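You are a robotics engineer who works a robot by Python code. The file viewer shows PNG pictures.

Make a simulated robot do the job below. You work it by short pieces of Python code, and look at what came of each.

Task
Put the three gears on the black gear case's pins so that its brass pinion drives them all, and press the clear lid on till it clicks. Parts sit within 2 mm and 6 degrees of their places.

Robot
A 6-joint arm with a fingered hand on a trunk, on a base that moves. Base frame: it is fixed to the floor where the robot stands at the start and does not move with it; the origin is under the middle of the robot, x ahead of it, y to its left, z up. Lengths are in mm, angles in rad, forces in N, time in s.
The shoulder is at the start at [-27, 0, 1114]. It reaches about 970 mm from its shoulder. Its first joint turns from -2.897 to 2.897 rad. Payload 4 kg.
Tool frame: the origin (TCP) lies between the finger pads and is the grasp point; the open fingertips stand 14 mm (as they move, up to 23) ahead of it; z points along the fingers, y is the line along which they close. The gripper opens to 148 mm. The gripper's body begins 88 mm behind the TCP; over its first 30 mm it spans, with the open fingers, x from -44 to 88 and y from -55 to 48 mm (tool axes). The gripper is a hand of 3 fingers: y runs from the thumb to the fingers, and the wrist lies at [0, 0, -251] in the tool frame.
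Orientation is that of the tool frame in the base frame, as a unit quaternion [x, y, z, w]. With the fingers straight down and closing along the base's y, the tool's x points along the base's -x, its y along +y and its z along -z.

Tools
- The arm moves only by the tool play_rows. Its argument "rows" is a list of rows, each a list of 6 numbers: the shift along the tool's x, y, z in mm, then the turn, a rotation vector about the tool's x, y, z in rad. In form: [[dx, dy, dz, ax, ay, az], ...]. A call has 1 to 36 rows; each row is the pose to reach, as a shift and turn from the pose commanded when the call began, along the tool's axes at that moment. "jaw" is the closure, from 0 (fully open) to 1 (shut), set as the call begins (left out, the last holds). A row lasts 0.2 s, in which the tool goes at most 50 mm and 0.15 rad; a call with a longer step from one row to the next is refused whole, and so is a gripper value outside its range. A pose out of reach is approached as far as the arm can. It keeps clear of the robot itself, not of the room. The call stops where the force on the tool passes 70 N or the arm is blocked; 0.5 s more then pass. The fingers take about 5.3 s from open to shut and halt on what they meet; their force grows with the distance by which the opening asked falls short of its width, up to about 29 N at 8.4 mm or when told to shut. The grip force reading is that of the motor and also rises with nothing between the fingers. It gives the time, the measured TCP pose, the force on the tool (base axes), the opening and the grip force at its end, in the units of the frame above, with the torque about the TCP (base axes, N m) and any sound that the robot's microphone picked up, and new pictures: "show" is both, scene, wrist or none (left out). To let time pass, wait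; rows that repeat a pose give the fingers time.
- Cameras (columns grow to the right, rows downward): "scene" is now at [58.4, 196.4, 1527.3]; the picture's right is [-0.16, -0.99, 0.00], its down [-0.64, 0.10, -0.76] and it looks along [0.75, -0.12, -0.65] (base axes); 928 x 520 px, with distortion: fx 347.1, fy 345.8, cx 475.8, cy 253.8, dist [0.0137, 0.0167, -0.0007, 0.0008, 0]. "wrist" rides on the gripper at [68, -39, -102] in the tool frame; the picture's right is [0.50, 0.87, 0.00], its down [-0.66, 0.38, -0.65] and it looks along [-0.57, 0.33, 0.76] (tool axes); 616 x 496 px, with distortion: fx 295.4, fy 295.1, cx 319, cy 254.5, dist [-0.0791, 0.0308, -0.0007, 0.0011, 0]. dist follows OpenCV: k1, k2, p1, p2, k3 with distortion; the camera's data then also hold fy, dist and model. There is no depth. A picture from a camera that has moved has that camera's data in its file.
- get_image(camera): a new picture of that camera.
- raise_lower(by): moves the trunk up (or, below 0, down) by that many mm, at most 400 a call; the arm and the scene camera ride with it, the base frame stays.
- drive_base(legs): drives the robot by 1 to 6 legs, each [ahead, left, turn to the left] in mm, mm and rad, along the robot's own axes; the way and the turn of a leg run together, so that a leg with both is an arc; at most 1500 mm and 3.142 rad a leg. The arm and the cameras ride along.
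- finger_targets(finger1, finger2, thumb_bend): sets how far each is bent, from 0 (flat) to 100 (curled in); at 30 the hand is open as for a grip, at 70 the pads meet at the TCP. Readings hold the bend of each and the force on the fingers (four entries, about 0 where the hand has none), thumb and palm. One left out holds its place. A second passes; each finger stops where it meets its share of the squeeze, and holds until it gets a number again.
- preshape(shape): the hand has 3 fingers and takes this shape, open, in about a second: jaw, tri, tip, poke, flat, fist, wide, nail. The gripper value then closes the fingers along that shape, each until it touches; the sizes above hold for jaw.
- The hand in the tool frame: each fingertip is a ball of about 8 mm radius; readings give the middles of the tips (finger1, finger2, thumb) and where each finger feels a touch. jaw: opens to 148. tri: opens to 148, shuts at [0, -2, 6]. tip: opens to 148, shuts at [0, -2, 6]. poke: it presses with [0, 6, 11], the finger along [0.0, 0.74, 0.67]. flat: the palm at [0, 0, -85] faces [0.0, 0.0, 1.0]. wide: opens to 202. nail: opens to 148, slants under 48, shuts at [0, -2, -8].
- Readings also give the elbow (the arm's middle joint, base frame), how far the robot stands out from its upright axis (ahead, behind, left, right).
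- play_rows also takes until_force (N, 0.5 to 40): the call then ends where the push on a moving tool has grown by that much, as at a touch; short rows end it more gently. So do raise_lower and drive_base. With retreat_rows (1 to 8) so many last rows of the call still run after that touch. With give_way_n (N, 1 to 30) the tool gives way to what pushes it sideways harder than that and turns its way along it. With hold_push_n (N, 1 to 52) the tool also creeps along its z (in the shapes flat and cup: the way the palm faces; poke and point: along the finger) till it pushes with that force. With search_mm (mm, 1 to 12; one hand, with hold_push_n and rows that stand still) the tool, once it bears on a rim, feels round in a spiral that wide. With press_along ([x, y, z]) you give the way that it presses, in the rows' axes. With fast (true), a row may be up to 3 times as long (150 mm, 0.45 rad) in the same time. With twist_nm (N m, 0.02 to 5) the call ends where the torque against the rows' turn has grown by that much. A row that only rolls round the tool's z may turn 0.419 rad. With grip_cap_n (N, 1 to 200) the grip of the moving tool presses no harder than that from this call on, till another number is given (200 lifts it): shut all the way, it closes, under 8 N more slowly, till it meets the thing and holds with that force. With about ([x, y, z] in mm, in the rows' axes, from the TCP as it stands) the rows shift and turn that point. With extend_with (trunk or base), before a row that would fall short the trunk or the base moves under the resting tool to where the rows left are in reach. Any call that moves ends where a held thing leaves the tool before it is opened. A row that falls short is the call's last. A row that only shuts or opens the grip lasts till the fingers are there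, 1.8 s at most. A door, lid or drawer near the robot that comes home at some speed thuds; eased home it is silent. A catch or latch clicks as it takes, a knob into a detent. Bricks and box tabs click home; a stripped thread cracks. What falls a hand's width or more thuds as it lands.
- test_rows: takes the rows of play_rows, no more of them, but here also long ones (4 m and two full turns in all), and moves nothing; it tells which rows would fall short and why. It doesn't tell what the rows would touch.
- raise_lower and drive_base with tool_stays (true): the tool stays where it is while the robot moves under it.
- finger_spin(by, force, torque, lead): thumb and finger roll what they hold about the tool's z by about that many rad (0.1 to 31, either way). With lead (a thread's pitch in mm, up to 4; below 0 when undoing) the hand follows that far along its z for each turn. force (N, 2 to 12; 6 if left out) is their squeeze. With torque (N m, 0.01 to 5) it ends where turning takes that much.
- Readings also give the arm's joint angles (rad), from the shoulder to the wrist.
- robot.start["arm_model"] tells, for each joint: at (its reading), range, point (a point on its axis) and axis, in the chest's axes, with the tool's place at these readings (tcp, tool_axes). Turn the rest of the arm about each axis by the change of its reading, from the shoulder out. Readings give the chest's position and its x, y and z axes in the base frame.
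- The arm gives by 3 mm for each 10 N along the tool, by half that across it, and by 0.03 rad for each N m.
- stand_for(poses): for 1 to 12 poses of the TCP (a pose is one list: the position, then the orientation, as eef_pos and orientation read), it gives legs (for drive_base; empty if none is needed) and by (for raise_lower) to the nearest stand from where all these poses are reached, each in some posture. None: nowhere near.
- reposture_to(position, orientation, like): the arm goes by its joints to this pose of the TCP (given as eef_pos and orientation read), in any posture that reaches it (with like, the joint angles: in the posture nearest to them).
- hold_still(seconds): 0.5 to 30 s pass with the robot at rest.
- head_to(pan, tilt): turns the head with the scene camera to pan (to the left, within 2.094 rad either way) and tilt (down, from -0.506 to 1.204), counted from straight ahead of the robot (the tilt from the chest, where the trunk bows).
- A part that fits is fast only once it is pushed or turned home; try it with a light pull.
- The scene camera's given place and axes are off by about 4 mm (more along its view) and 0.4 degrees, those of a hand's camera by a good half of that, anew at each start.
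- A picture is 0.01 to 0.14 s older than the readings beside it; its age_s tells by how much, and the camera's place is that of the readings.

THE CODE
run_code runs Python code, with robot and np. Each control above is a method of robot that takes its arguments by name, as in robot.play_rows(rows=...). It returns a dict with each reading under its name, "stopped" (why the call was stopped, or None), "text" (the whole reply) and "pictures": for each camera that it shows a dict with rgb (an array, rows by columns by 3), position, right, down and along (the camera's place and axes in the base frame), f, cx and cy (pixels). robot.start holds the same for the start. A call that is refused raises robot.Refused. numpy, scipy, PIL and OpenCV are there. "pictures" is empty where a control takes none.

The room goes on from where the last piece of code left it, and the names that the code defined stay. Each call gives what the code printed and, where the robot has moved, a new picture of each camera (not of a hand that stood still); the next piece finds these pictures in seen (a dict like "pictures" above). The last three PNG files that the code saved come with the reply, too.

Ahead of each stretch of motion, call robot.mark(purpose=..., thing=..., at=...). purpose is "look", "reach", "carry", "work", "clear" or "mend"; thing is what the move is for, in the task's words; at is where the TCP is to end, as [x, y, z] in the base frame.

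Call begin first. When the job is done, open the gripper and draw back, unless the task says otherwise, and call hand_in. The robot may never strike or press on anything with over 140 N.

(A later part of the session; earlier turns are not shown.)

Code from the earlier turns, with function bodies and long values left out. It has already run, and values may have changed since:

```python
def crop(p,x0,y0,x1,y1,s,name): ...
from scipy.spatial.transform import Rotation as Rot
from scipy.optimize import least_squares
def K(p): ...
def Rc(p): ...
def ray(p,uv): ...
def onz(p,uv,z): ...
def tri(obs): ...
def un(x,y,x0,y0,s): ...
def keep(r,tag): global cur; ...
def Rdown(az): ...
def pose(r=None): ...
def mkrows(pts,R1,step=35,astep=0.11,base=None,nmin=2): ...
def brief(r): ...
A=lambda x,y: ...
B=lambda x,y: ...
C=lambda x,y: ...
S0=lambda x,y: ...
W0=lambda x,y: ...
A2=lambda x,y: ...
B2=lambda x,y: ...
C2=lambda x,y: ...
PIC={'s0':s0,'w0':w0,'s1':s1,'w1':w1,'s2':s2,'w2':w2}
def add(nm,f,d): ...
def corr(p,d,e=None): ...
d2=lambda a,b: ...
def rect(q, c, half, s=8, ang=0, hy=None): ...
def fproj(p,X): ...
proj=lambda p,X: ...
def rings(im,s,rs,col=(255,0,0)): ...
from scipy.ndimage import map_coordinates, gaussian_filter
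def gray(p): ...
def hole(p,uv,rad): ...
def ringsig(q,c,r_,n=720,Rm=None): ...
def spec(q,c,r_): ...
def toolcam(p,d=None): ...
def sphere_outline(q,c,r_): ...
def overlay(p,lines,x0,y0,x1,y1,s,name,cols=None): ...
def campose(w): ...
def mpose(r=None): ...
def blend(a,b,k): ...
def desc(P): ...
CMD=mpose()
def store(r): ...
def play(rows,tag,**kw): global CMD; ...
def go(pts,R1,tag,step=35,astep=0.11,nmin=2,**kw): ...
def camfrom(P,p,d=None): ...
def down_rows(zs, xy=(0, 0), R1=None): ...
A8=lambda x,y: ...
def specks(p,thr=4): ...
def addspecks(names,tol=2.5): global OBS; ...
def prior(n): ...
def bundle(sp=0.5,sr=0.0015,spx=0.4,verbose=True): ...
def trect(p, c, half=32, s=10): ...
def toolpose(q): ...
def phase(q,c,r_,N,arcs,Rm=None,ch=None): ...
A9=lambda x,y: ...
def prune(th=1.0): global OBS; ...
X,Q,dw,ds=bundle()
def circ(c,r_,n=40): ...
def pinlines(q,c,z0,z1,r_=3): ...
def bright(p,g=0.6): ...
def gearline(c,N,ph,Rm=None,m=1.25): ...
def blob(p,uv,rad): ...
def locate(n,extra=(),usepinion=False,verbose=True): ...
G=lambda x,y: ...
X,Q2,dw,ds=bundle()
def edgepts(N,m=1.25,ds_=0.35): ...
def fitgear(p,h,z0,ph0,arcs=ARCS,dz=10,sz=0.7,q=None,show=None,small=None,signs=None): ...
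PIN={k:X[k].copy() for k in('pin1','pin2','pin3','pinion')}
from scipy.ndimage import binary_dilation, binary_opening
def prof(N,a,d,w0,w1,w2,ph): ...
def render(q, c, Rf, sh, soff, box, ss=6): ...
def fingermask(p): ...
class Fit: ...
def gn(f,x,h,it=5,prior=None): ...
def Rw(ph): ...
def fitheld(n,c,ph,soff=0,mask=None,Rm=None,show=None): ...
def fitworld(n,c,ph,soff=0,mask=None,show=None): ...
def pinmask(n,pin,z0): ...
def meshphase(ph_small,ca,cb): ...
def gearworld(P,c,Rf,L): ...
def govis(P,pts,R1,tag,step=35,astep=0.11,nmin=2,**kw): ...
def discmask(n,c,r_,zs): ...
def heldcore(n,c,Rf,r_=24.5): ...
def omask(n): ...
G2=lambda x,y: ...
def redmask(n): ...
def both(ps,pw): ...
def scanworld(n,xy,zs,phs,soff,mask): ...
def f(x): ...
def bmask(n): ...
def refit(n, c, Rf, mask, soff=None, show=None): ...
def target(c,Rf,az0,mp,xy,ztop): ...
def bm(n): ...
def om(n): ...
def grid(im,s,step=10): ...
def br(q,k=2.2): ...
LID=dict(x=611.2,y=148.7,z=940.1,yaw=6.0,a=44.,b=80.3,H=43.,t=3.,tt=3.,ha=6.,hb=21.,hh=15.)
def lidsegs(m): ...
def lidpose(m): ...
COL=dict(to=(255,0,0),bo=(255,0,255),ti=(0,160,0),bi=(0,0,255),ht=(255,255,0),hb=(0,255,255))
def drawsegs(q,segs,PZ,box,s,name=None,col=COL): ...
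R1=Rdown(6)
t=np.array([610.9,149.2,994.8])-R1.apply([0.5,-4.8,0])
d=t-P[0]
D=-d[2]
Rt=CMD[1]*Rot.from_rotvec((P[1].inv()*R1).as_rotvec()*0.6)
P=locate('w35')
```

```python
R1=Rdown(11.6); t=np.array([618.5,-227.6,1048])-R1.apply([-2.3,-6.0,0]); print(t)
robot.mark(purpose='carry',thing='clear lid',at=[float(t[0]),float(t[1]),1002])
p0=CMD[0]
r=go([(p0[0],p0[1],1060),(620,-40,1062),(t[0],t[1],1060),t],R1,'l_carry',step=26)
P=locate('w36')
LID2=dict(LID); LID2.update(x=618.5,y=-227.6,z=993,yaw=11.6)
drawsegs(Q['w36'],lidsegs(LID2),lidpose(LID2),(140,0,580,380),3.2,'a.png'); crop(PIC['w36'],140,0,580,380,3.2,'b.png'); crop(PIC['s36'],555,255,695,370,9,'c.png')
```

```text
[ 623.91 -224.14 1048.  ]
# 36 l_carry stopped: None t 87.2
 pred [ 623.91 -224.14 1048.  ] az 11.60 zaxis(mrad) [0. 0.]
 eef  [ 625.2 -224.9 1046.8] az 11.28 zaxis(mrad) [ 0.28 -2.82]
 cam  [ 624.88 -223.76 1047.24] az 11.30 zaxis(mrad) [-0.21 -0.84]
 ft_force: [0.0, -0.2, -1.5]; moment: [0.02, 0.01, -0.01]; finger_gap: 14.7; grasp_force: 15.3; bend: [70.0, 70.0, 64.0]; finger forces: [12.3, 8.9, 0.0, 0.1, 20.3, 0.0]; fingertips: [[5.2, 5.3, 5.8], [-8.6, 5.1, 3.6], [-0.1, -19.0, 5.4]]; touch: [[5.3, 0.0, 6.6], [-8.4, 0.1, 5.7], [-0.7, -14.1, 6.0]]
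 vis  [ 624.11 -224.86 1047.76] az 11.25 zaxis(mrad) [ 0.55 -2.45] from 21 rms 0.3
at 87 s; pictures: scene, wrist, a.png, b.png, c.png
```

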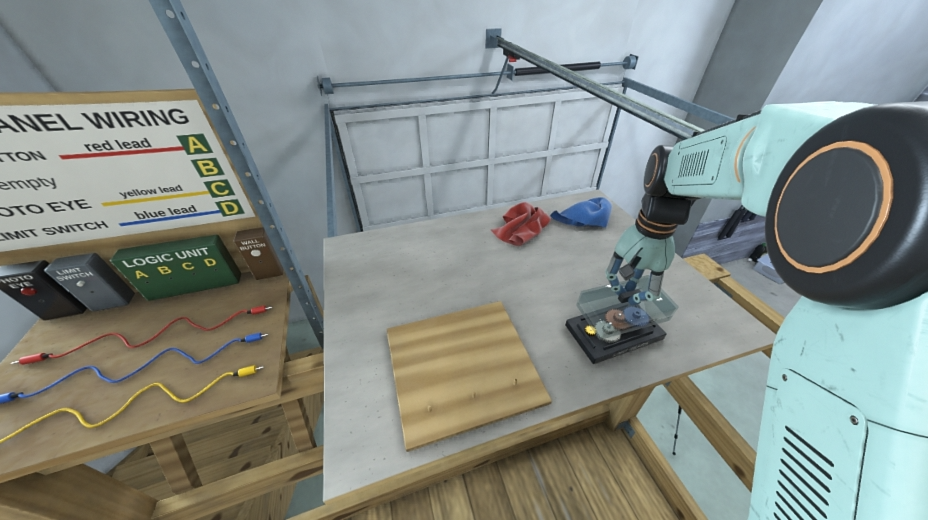

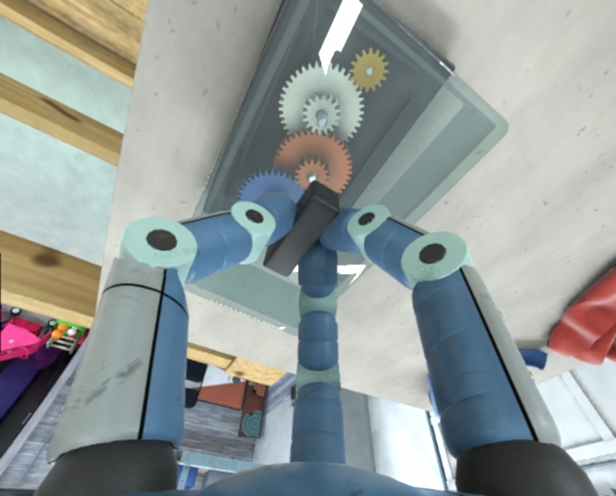

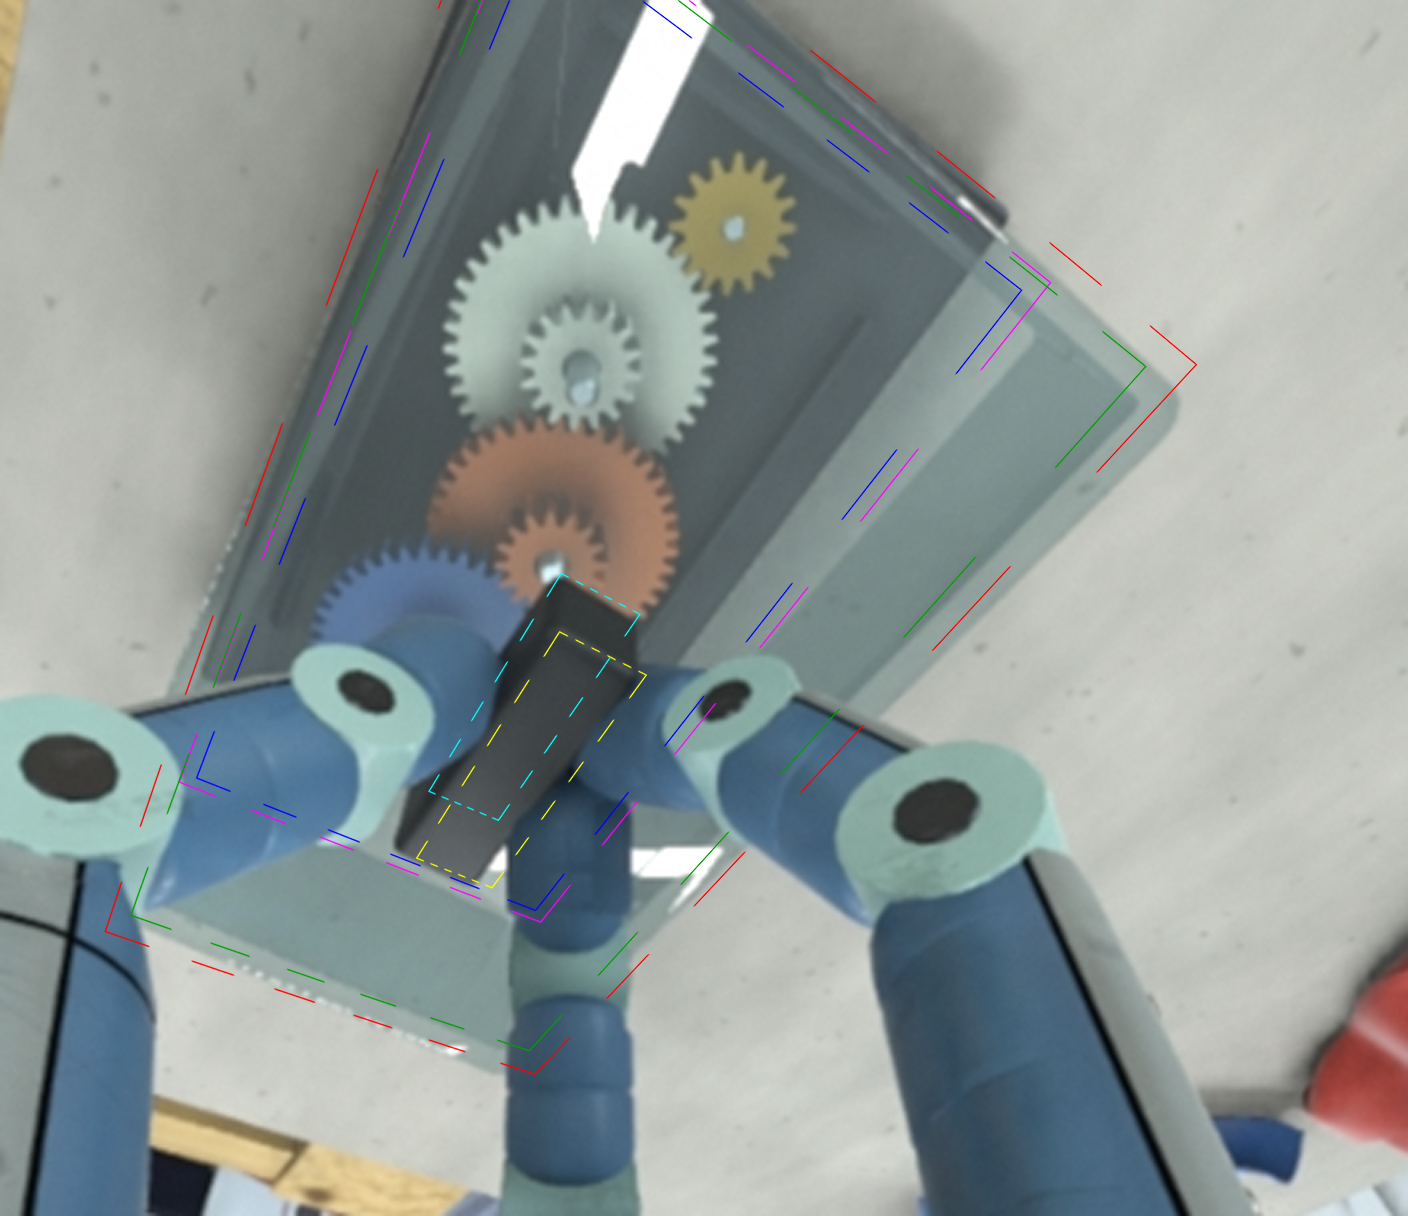

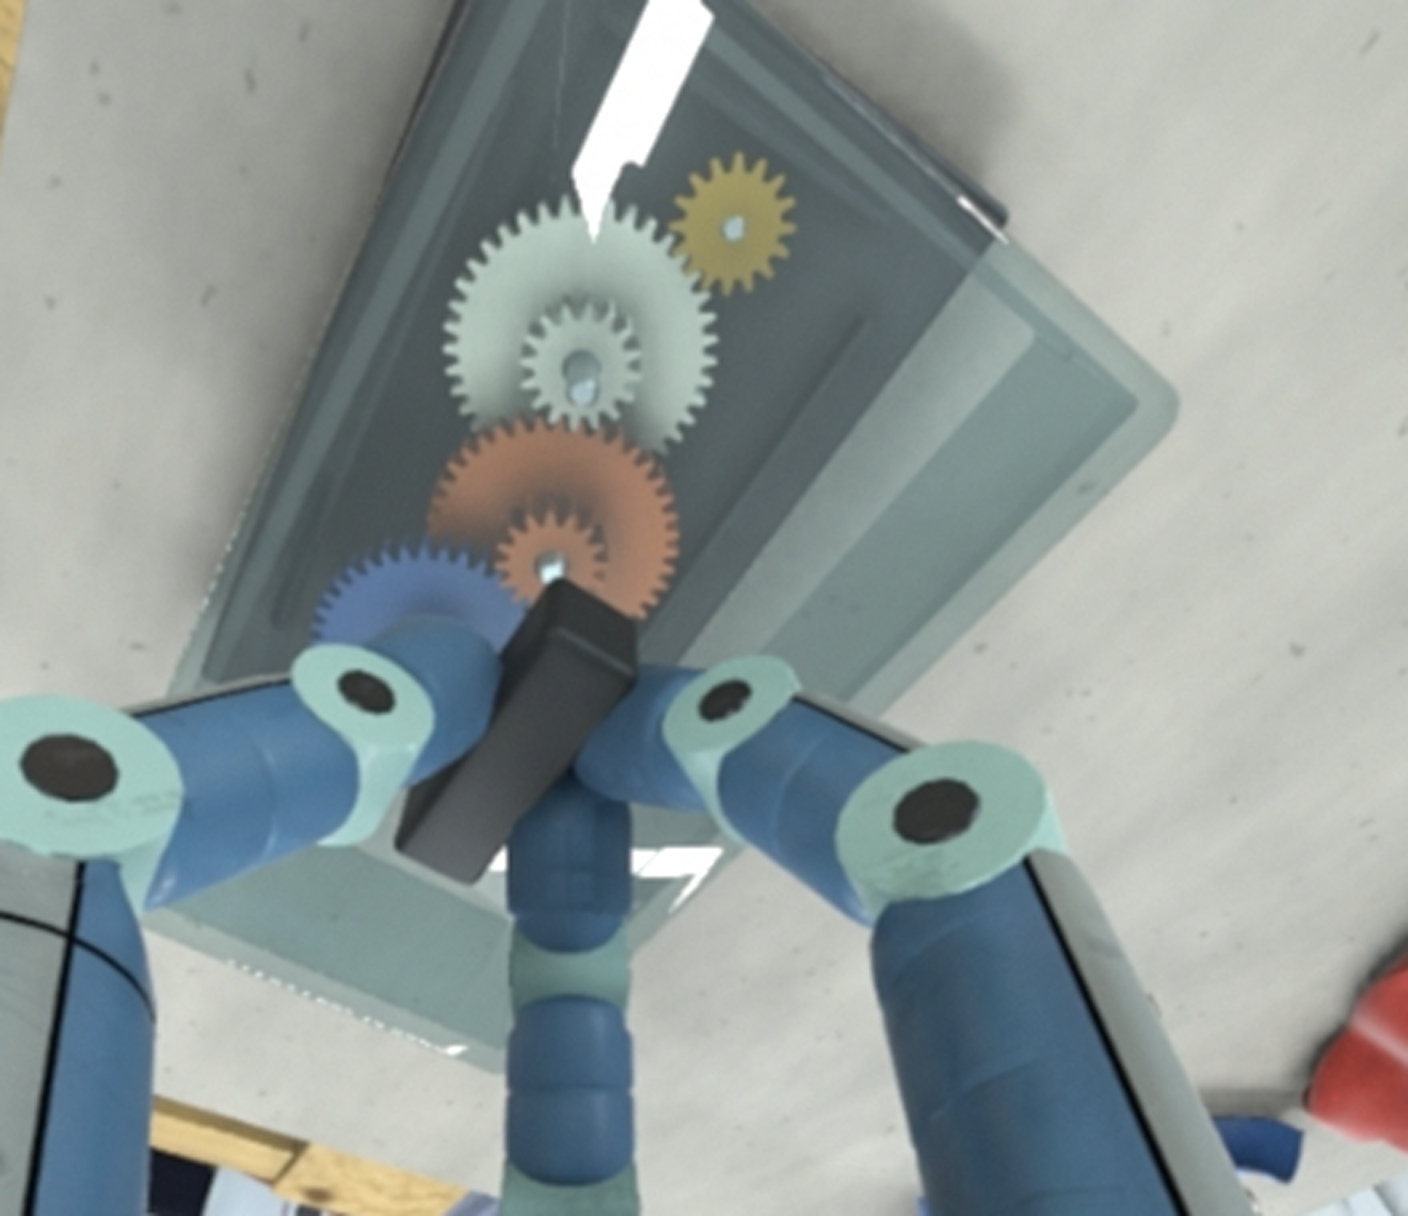

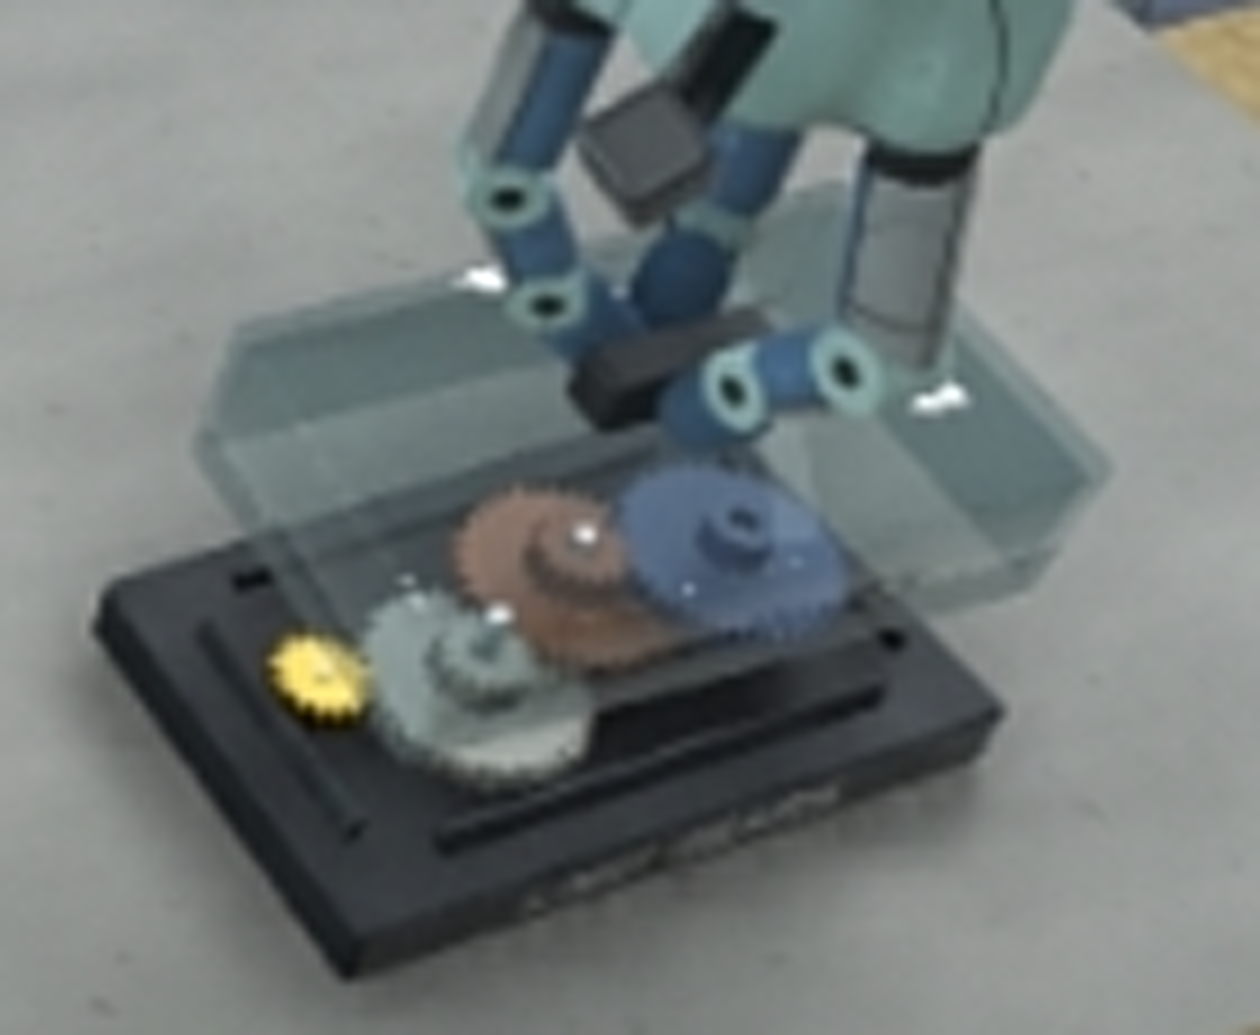

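```python
def handmask(n):
    im=gaussian_filter(PIC[n]['rgb'].astype(float),(1,1,0)); R_,G_,B_=im[...,0],im[...,1],im[...,2]
    m=(B_-R_>32)|((G_-R_>27)&(G_>150))|(im.min(2)>238)
    from scipy.ndimage import binary_fill_holes, binary_closing
    m=binary_fill_holes(binary_closing(m,iterations=2))
    m[255:,:186]=True; m[275:,440:]=True
    return binary_dilation(m,iterations=4)
def edges(q,segs,PZ,names,win,mask,stp=6,trim=4,thr=1.0,rng=None):
    im=gaussian_filter(q['rgb'].astype(float),(.5,.5,0)); H_,W_=im.shape[:2]; out=[]
    for k in names:
        a,b=segs[k]; Ln=np.linalg.norm(b-a); e=(b-a)/Ln; hl=min(2.5,Ln/6); tr=min(trim,Ln/4)
        for s_ in np.arange(tr+hl,Ln-tr-hl+.01,stp):
            if rng and k in rng and not(rng[k][0]<=s_/Ln<=rng[k][1]): continue
            Pw=PZ[0]+PZ[1].apply(a+np.outer(s_+np.linspace(-hl,hl,9),e)); Xc=(Pw-q['position'])@Rc(q)
            if (Xc[:,2]<20).any() or (np.hypot(Xc[:,0],Xc[:,1])/Xc[:,2]>1.6).any(): continue
            uv=proj(q,Pw); t_=uv[-1]-uv[0]; t_/=np.linalg.norm(t_); nn=np.array([-t_[1],t_[0]]); o=np.arange(-win-1,win+1.01,.25)
            G_=uv[:,None]+o[None,:,None]*nn
            if G_.min()<1 or G_[...,0].max()>W_-2 or G_[...,1].max()>H_-2: continue
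            if mask[uv[:,1].round().astype(int),uv[:,0].round().astype(int)].any(): continue
            pr=np.array([map_coordinates(im[...,c],[G_[...,1],G_[...,0]],order=1).mean(0) for c in range(3)])
            g=np.linalg.norm(pr[:,4:]-pr[:,:-4],axis=0); oo=o[2:-2]
            pk=[i for i in range(1,len(g)-1) if g[i]>=g[i-1] and g[i]>g[i+1] and g[i]>thr and g[i]>.35*g.max()]
            if not pk: continue
            i=max(pk,key=lambda i:g[i]*np.exp(-oo[i]**2/win**2)); d=oo[i]+.25*.5*(g[i-1]-g[i+1])/(g[i-1]-2*g[i]+g[i+1])
            out.append((k,s_/Ln,uv[4]+d*nn,nn,g[i]))
    return out
def eres(q,segs,PZ,E):
    Pl=np.array([segs[k][0]+f*(segs[k][1]-segs[k][0]) for k,f,*_ in E])
    return ((proj(q,PZ[0]+PZ[1].apply(Pl))-np.array([e[2] for e in E]))*np.array([e[3] for e in E])).sum(1)
def report(q,segs,PZ,E):
    r_=eres(q,segs,PZ,E); ks=np.array([e[0] for e in E]); return ' '.join(f"{k}:{(ks==k).sum()}/{np.median(r_[ks==k]):.2f}" for k in dict.fromkeys(ks.tolist()))
USE={'w2':['tiF','biF','toF','boR','boN','htF','hbN','hbR'],'w3':['tiF','biF','toF','boR','htF','hbR'],'w4':['tiF','biF','toF','boR'],'w5':['tiF','biF','toF','boR','boN','biL'],'w6':['tiF','biF','toF','boR','boN','biL'],
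'w33':['tiF','biF','toF','biR','tiR','toR','biL','tiL','toN','toL','htF','htR','hbN','hbL'],'w34':['tiF','biF','toF','biR','tiR','toR','biL','tiL','toN','toL','htF','htR','hbN','hbL']}
def lidsegs2(m):
    S_=lidsegs(m); r_=m.get('rd',1.)
    for k in 'FR': S_['to'+k]=S_['to'+k]-[0,0,r_]
    return S_
LID.update(x=610.8,y=149.3,rd=1.)
lk=['x','y','yaw','a','b','H','t','tt','ha','hb','hh','rd']; pn=list(USE); MK={n:handmask(n) for n in pn}
x=np.r_[[LID[k] for k in lk],np.zeros(4*len(pn))]
def unp(x):
    m=dict(LID); m.update(zip(lk,x)); p_,R_=lidpose(m)
    return m,{n:(p_+e[:3],Rot.from_rotvec([0,0,np.radians(e[3])])*R_) for n,e in zip(pn,x[len(lk):].reshape(-1,4))}
for win in (2.5,1.5):
    m,PP=unp(x); EE={n:edges(Q[n],lidsegs2(m),PP[n],USE[n],win,MK[n]) for n in pn}
    def f(x):
        m,PP=unp(x); sg=lidsegs2(m)
        return np.concatenate([eres(Q[n],sg,PP[n],EE[n])/.3 for n in pn]+[(x[len(lk):].reshape(-1,4)/[.3,.3,.3,.05]).ravel()])
    x=least_squares(f,x,loss='cauchy').x
m,PP=unp(x); print({k:round(float(m[k]),2) for k in lk}); LM=m; SG=lidsegs2(LM)
for n,e in zip(pn,x[len(lk):].reshape(-1,4)): print(n,e,report(Q[n],SG,PP[n],EE[n]))
```

```text
{'x': 610.74, 'y': 149.32, 'yaw': 6.14, 'a': 44.92, 'b': 81.11, 'H': 40.17, 't': 2.81, 'tt': 3.4, 'ha': 5.94, 'hb': 19.66, 'hh': 19.89, 'rd': -0.87}
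w2 [ 0.2   0.42 -0.33 -0.01] tiF:17/0.12 biF:24/-0.02 toF:14/0.01 boR:13/-0.01 boN:6/0.01 htF:5/-0.06 hbN:5/-0.39 hbR:1/-0.14
w3 [-0.02  0.2   0.22  0.  ] tiF:15/0.07 biF:19/0.00 toF:15/-0.05 boR:10/0.01 htF:1/-0.62 hbR:1/0.21
w4 [-0.18  0.02  1.04 -0.03] tiF:9/0.03 biF:14/0.02 toF:10/-0.06 boR:9/0.02
w5 [-0.13  0.01  0.9   0.01] tiF:7/-0.22 biF:10/-0.00 toF:8/0.10 boR:5/-0.02 boN:22/0.01
w6 [-0.21 -0.16  1.18  0.01] tiF:6/-0.13 biF:8/0.01 toF:7/0.04 boR:8/0.04 boN:18/0.01
w33 [ 0.48 -0.92  0.01 -0.01] tiF:13/0.09 biF:23/-0.09 toF:14/0.07 biR:9/0.20 tiR:10/-0.14 toR:11/-0.01 biL:9/-0.02 tiL:9/0.21 toN:12/-0.01 toL:9/-0.15 htF:5/-0.02 htR:1/-0.13 hbN:5/0.14 hbL:1/2.42
w34 [ 0.16 -0.88  0.2   0.04] tiF:8/0.09 biF:12/-0.08 toF:13/-0.06 biR:3/-0.16 tiR:11/-0.06 toR:12/0.10 biL:9/-0.01 tiL:9/0.04 toN:11/-0.05 toL:8/-0.34 htF:5/0.91 htR:1/1.15 hbN:5/-0.03 hbL:1/2.06
at 87 s; pictures: none, as the robot has not moved
```

```python
for n in USE: USE[n]=[k for k in USE[n] if k[0]!='h']
lk=['x','y','yaw','a','b','t','tt','rd']; LID.update(a=44.9,b=81.1,t=2.8,H=42.8,tt=6.0,rd=1.7,yaw=6.14,z=940.4)
x=np.r_[[LID[k] for k in lk],np.zeros(4*len(pn))]
for win in (2.5,1.5,1.5):
    m,PP=unp(x); EE={n:edges(Q[n],lidsegs2(m),PP[n],USE[n],win,MK[n]) for n in pn}
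    def f(x):
        m,PP=unp(x); sg=lidsegs2(m)
        return np.concatenate([eres(Q[n],sg,PP[n],EE[n])/.3 for n in pn]+[(x[len(lk):].reshape(-1,4)/[.5,.5,.5,.05]).ravel()])
    x=least_squares(f,x,loss='soft_l1').x
m,PP=unp(x); print({k:round(float(m[k]),2) for k in lk}); LM=m; SG=lidsegs2(LM)
for n,e in zip(pn,x[len(lk):].reshape(-1,4)): print(n,e,report(Q[n],SG,PP[n],EE[n]))
def pdesc(PZ):
    M=PZ[1].as_matrix(); return f"{PZ[0]} yaw {np.degrees(np.arctan2(-M[0,1],M[1,1])):.2f} up-axis deg {np.degrees(M[:2,2])}"
def dpose(PZ,x): return PZ[0]+x[:3],Rot.from_rotvec(x[3:6]/50)*PZ[1]
LE=['tiF','biF','toF','biR','tiR','toR','biL','biN','toL']
def fitlid(n,PZ,wins=(3,1.5,1.2),names=LE,show=None):
    q=Q[n]; mk=handmask(n)
    for win in wins:
        E=edges(q,SG,PZ,names,win,mk,stp=4); sol=least_squares(lambda x:eres(q,SG,dpose(PZ,x),E)/.25,np.zeros(6),loss='cauchy'); PZ=dpose(PZ,sol.x)
    print(n,'lid',pdesc(PZ),'sd',np.sqrt(np.diag(np.linalg.inv(sol.jac.T@sol.jac))),report(q,SG,PZ,E))
    if show: drawsegs(q,SG,PZ,(140,0,580,380),3.2,show)
    return PZ
U=lambda x,y:np.array(un(x,y,140,0,3.2)); q=Q['w36']; PZ=lidpose(LID2)
man=[('tiF',(1139,404)),('tiL',(1139,404)),('biF',(1033,333)),('biL',(1033,333)),('biF',(755,655)),('tiF',(845,698)),('biR',(360,842)),('biR',(500,905)),('tiR',(170,915)),('tiR',(500,1048)),('biN',(538,0))]
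def f(x):
    PZ2=dpose(PZ,x); out=[]
    for k,uv in man:
        o,d=ray(q,U(*uv)); a,b=PZ2[0]+PZ2[1].apply(SG[k]); nn=np.cross(a-o,b-o); out.append(300*d@nn/np.linalg.norm(nn))
    return np.array(out)
sol=least_squares(f,np.zeros(6),loss='soft_l1'); PZ=dpose(PZ,sol.x); print(pdesc(PZ),sol.fun)
PZ=fitlid('w36',PZ,show='a.png')
drawsegs(dict(Q['s2'],rgb=PIC['s36']['rgb']),SG,PZ,(555,255,695,370),9,'b.png');
```

```text
{'x': 610.87, 'y': 149.3, 'yaw': 6.13, 'a': 44.95, 'b': 81.41, 't': 3.17, 'tt': 6.12, 'rd': 2.34}
w2 [ 0.04  0.57  0.08 -0.02] tiF:17/0.04 biF:24/-0.13 toF:14/0.10 boR:13/-0.04 boN:6/0.04
w3 [ 0.14  0.54 -0.1   0.  ] tiF:15/-0.04 biF:19/-0.04 toF:15/0.04 boR:10/0.04
w4 [-0.16  0.29  1.04 -0.02] tiF:9/0.02 biF:13/0.03 toF:9/-0.05 boR:9/0.02
w5 [-0.37  0.04  1.15  0.02] tiF:7/-0.07 biF:9/0.09 toF:8/0.00 boR:5/-0.00 boN:22/0.00
w6 [-0.46 -0.19  1.39  0.01] tiF:6/0.07 biF:8/0.11 toF:7/-0.11 boR:8/0.09 boN:18/-0.00
w33 [ 0.55 -0.82 -0.08 -0.02] tiF:13/0.04 biF:23/-0.11 toF:15/0.14 biR:9/0.27 tiR:10/-0.15 toR:11/-0.16 biL:9/-0.09 tiL:9/0.09 toN:12/0.05 toL:4/0.22
w34 [ 0.29 -0.78  0.07  0.03] tiF:8/0.12 biF:12/-0.03 toF:14/0.01 biR:3/-0.03 tiR:12/-0.07 toR:11/-0.17 biL:9/-0.04 tiL:9/-0.03 toN:11/-0.05 toL:3/0.94
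[ 619.94 -229.58  992.68] yaw 9.33 up-axis deg [-2.24 -1.25] [ 0.22 -0.47  0.01  0.82  0.56 -1.24 -1.55 -1.8   1.59  1.03  0.12]
w36 lid [ 619.8  -229.91  992.84] yaw 8.56 up-axis deg [-2.91 -1.14] sd [0.04 0.04 0.06 0.05 0.1  0.05] tiF:10/0.12 biF:13/-0.13 toF:14/-0.05 biR:8/0.29 tiR:14/-0.05 toR:17/1.23 biN:29/-0.00 toL:7/0.02
at 87 s; pictures: a.png, b.png
```

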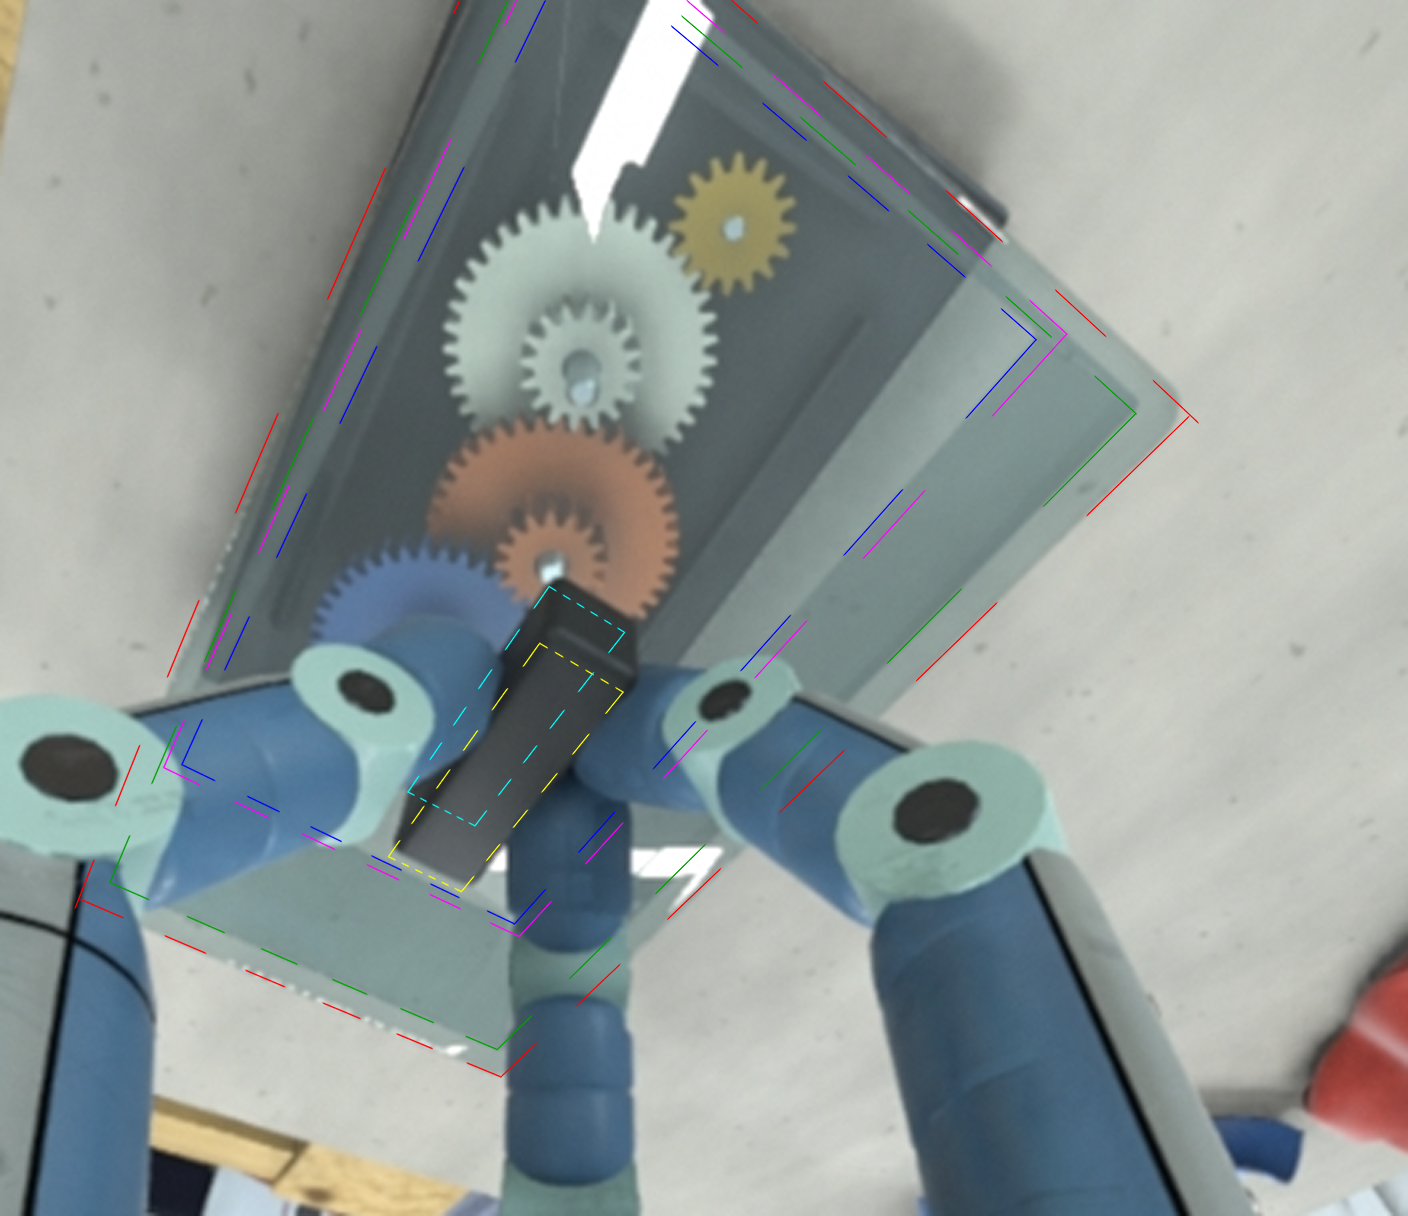

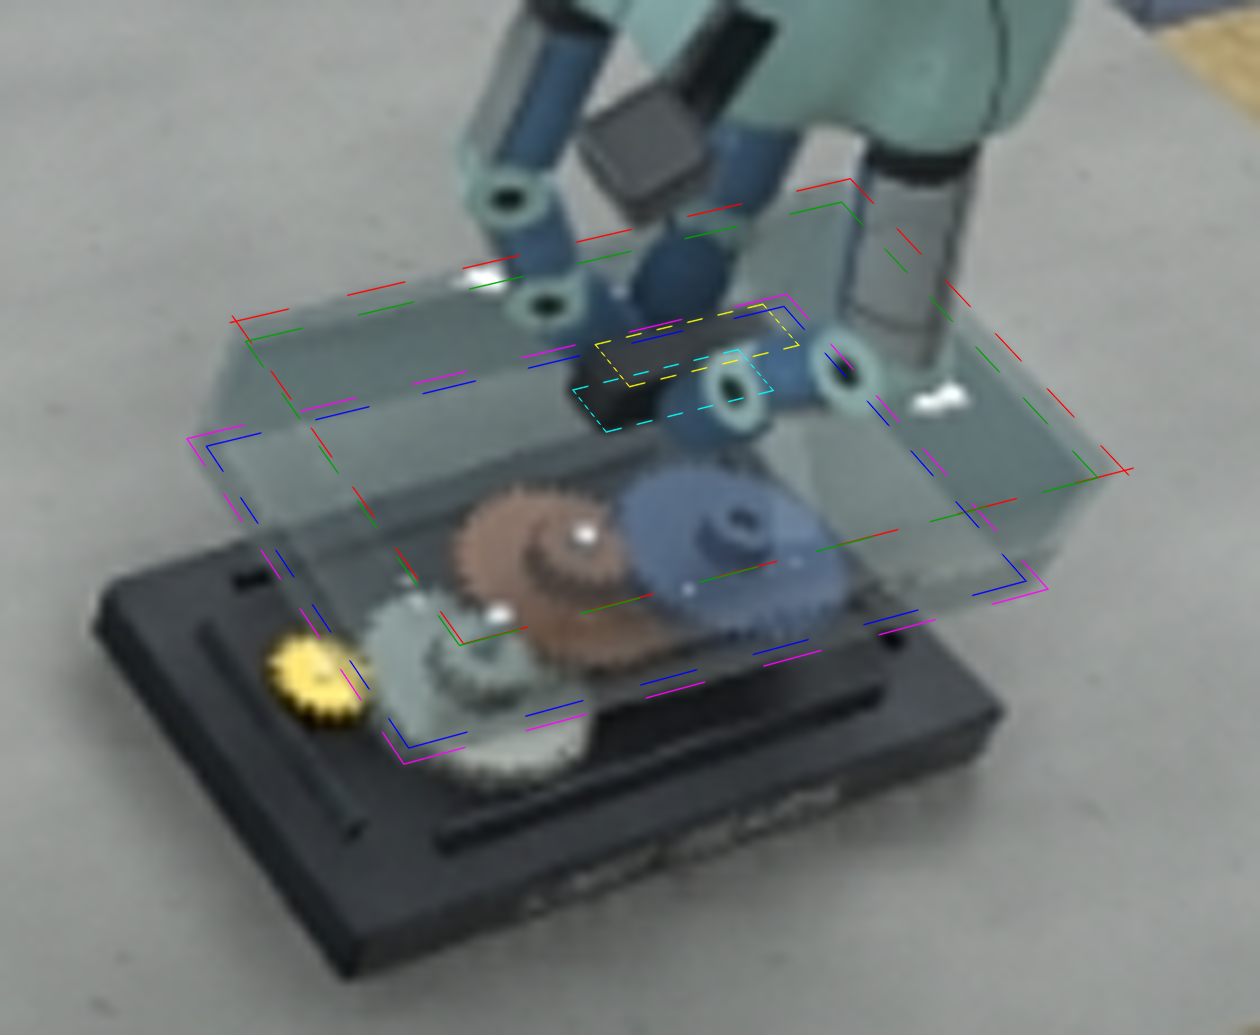

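```python
CASE=dict(x=618.5,y=-227.6,z=947.14,yaw=11.54,A=51.,B=87.2,ai=38.,ao=40.8,bi=74.2,bo=77.,h=6.,ox=0.,oy=0.)
def casesegs(m):
    S_={}
    for nm,(p,q_,z,lp,lq,o) in dict(pl=(m['A'],m['B'],0,m['A'],m['B'],(m['ox'],m['oy'],0)),ob=(m['ao'],m['bo'],0,30,60,(0,0,0)),ot=(m['ao'],m['bo'],m['h'],30,60,(0,0,0)),ib=(m['ai'],m['bi'],0,30,60,(0,0,0)),it=(m['ai'],m['bi'],m['h'],30,60,(0,0,0))).items():
        for k,v in dict(F=([p,-lq,z],[p,lq,z]),N=([-p,-lq,z],[-p,lq,z]),L=([-lp,q_,z],[lp,q_,z]),R=([-lp,-q_,z],[lp,-q_,z])).items(): S_[nm+k]=np.array(v,float)+o
    return S_
CU={'w8':['plF','plN','plR','obN','otN','ibF','itF','ibR','itR','itL'],'w9':['plF','plN','plR','plL','obN','otN','ibR','itR','itL','ibL'],'w10':['plR','plL','obN','otN','itL','ibL'],'w13':['plF','plR','plL','obN','otN','ibF','itF','itL','ibL'],
'w18':['plF','plN','ibF','itF','obN','otN'],'w24':['plF','plR','ibF','itF','obN','otN','ibR','itR'],'w28':['plF','plN','ibN','itN'],'w32':['plF','plN','plR','ibN','itN']}
ck=['x','y','yaw','A','B','ai','ao','bi','h','ox','oy','z']; cn=list(CU)
def cmask(n):
    mk=handmask(n); im=PIC[n]['rgb'].astype(int)
    mk|=binary_dilation(im[...,0]-im[...,2]>40,iterations=4); 
    if int(n[1:])<36: mk[158:270,255:380]=True
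    return mk
CM={n:cmask(n) for n in cn}; x=np.r_[[CASE[k] for k in ck],np.zeros(3*len(cn))]
def unc(x):
    m=dict(CASE); m.update(zip(ck,x)); m['bo']=m['bi']+m['ao']-m['ai']; p_,R_=lidpose(m)
    return m,{n:(p_+e,R_) for n,e in zip(cn,x[len(ck):].reshape(-1,3))}
for win in (2,1.3,1.3):
    m,PP=unc(x); EE={n:edges(Q[n],casesegs(m),PP[n],CU[n],win,CM[n]) for n in cn}
    def f(x):
        m,PP=unc(x); sg=casesegs(m); return np.concatenate([eres(Q[n],sg,PP[n],EE[n])/.3 for n in cn]+[x[len(ck):]/.2])
    x=least_squares(f,x,loss='soft_l1').x
CMOD,PP=unc(x); CS=casesegs(CMOD); print({k:round(float(v),2) for k,v in CMOD.items()})
for n,e in zip(cn,x[len(ck):].reshape(-1,3)): print(n,e,report(Q[n],CS,PP[n],EE[n]))
CC=dict(pl=(255,0,0),ob=(255,0,255),ot=(255,255,0),ib=(0,255,0),it=(0,255,255))
drawsegs(br(Q['w9'],2),CS,lidpose(CMOD),(90,0,440,230),4,'c.png',CC)
print(proj(Q['w36'],PIN['pinion']),U(734,228),proj(Q['w36'],PIN['pin1']),U(583,392))
```

```text
{'x': 618.42, 'y': -227.13, 'z': 947.23, 'yaw': 11.59, 'A': 51.5, 'B': 87.42, 'ai': 37.63, 'ao': 41.23, 'bi': 74.41, 'bo': 78.01, 'h': 6.81, 'ox': -0.1, 'oy': -0.61}
w8 [-0.17  0.05  0.35] plF:2/-0.07 plN:24/-0.05 plR:13/-0.00 obN:18/-0.04 otN:18/0.02 ibF:12/-0.05 itF:10/0.29 ibR:2/0.04 itR:8/-0.29 itL:7/0.23
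w9 [-0.26 -0.16 -0.32] plF:2/-0.44 plN:27/0.03 plR:11/-0.05 plL:16/0.33 obN:18/-0.82 otN:18/0.76 ibR:8/0.10 itR:8/0.06 ibL:6/-0.58
w10 [ 0.47 -0.28 -0.47] plR:5/0.07 plL:13/-0.01 obN:18/0.03 otN:17/-0.23 itL:3/0.37 ibL:6/-0.31
w13 [ 0.47 -0.05 -0.14] plF:19/0.28 plR:5/-0.07 plL:10/-0.25 obN:17/-0.01 otN:16/-0.05 ibF:10/-0.38 itF:13/-0.06 itL:2/0.62 ibL:4/0.23
w18 [-0.05 -0.01  0.03] plF:13/-0.08 plN:22/0.03 ibF:5/-0.03 itF:5/0.33 obN:15/0.20 otN:14/-0.27
w24 [-0.03  0.16  0.1 ] plF:9/-0.02 plR:6/0.06 ibF:4/-0.12 itF:2/0.16 obN:15/0.38 otN:15/-0.28 itR:1/-0.08
w28 [0.08 0.02 0.21] plF:14/-0.02 plN:14/0.09 ibN:10/0.05 itN:11/-0.08
w32 [-0.08  0.25  0.04] plF:10/-0.02 plN:17/-0.05 plR:7/0.07 ibN:2/-0.81 itN:9/0.19
[[368.78  70.79]] [369.03  70.91] [[321.5  122.71]] [321.84 122.16]
at 87 s; pictures: c.png
```

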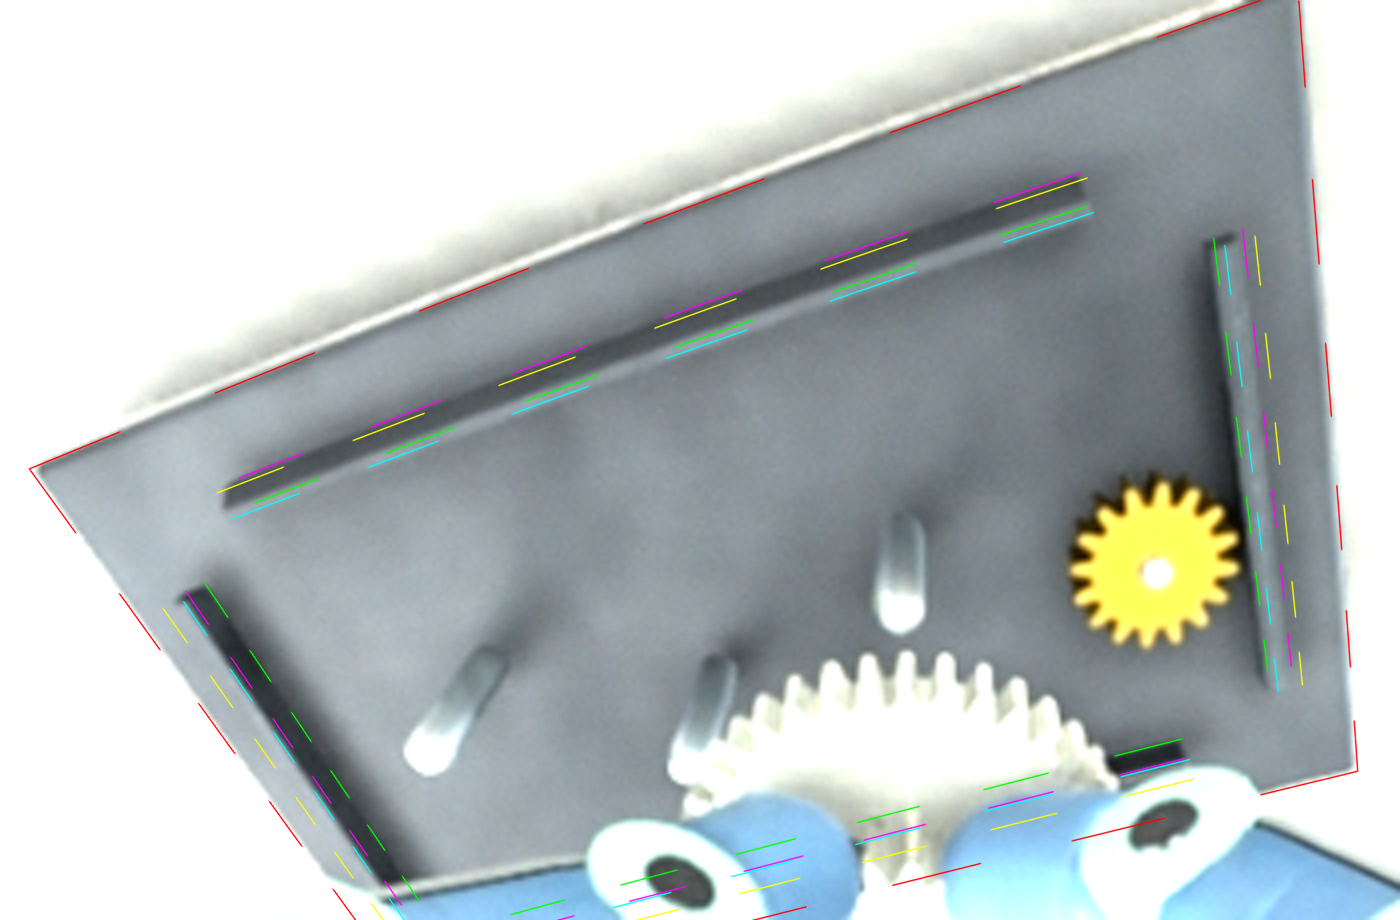

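```python
PZ34=fitlid('w34',lidpose(LM),names=['tiF','biF','toF','biR','tiR','toR','biL','tiL','toN'])
PZ33=fitlid('w33',lidpose(LM),names=['tiF','biF','toF','biR','tiR','toR','biL','tiL','toN'])
# handle outline calibrated against the walls in the two pictures before the grip
HN=['htF','htR','hbN','hbL']
for n,Z in(('w33',PZ33),('w34',PZ34)):
    E=edges(Q[n],SG,Z,HN,3,np.zeros_like(MK['w2']),stp=2,thr=8); print(report(Q[n],SG,Z,E))
for k,ax in zip(HN,(0,1,0,1)):
    Ek=[e for e in E if e[0]==k]
    def f(x):
        s2_=dict(SG); s2_[k]=SG[k]+x[0]*np.eye(3)[ax]; return eres(Q['w34'],s2_,PZ34,Ek)
    dx=least_squares(f,[0.],loss='soft_l1').x[0]; SG[k]=SG[k]+dx*np.eye(3)[ax]; print(k,dx)
q=Q['w36']; PZ=lidpose(LID2)
man=[('tiF',(1139,404)),('tiL',(1139,404)),('biF',(1033,333)),('biL',(1033,333)),('biF',(755,655)),('tiF',(845,698)),('biR',(365,842)),('toR',(160,928)),('toR',(495,1072)),('biN',(538,0)),
('htF',(625,688)),('htF',(490,862)),('htR',(432,869)),('hbL',(600,596)),('hbN',(535,605))]
def f(x):
    PZ2=dpose(PZ,x); out=[]
    for k,uv in man:
        o,d=ray(q,U(*uv)); a,b=PZ2[0]+PZ2[1].apply(SG[k]); nn=np.cross(a-o,b-o); out.append(300*d@nn/np.linalg.norm(nn))
    return np.array(out)
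sol=least_squares(f,np.zeros(6),loss='soft_l1'); PZ=dpose(PZ,sol.x); print(pdesc(PZ),sol.fun)
LE=['tiF','biF','toF','biR','toR','biL','biN','toL','tiL']+HN
def fitlid(n,PZ,wins=(2,1.5,1.2),names=None,show=None):
    q=Q[n]; mk=handmask(n); names=names or LE
    for win in wins:
        E=edges(q,SG,PZ,[k for k in names if k[0]!='h'],win,mk,stp=4,thr=.7)+edges(q,SG,PZ,[k for k in names if k[0]=='h'],win,mk,stp=1.5,trim=2,thr=6)
        sol=least_squares(lambda x:eres(q,SG,dpose(PZ,x),E)/.25,np.zeros(6),loss='soft_l1'); PZ=dpose(PZ,sol.x)
    print(n,'lid',pdesc(PZ),report(q,SG,PZ,E))
    if show: drawsegs(q,SG,PZ,(140,0,580,380),3.2,show)
    return PZ
PZ=fitlid('w36',PZ,show='a.png')
drawsegs(dict(Q['s2'],rgb=PIC['s36']['rgb']),SG,PZ,(555,255,695,370),9,'b.png');
```

```text
w34 lid [611.16 148.5  940.5 ] yaw 6.16 up-axis deg [-0.    0.02] sd [0.05 0.02 0.05 0.03 0.06 0.04] tiF:13/0.12 biF:19/-0.04 toF:20/0.03 biR:6/0.12 tiR:17/0.00 toR:17/-0.17 biL:14/0.01 tiL:13/0.01 toN:17/-0.05
w33 lid [611.45 148.47 940.34] yaw 6.11 up-axis deg [-0.07  0.03] sd [0.04 0.02 0.06 0.04 0.06 0.03] tiF:19/0.05 biF:35/-0.04 toF:22/0.15 biR:14/0.36 tiR:16/-0.12 toR:16/-0.11 biL:14/-0.06 tiL:14/0.08 toN:19/-0.01
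htF:15/-0.78 htR:2/-0.26 hbN:15/1.39 hbL:2/1.39
htF:15/-0.26 htR:2/0.07 hbN:15/1.91 hbL:2/1.60
htF 0.09565534034765225
htR 0.04257123592697587
hbN -0.8845582484976392
hbL 0.7117174564058126
[ 620.07 -229.2   991.9 ] yaw 8.88 up-axis deg [-2.67 -0.82] [ 0.6   0.15 -0.3   0.8   0.64 -0.67 -1.75 -0.28  1.26 -1.44 -0.63  0.36  0.46 -1.18  1.33]
w36 lid [ 619.68 -229.01  992.76] yaw 8.36 up-axis deg [-2.79 -0.73] tiF:11/-0.01 biF:14/-0.28 toF:14/-0.17 biR:8/-0.17 toR:17/0.71 biL:13/-0.23 biN:30/0.13 toL:11/-0.64 tiL:14/0.36 htF:1/0.03 htR:3/0.19 hbL:3/0.53
at 87 s; pictures: a.png, b.png
```

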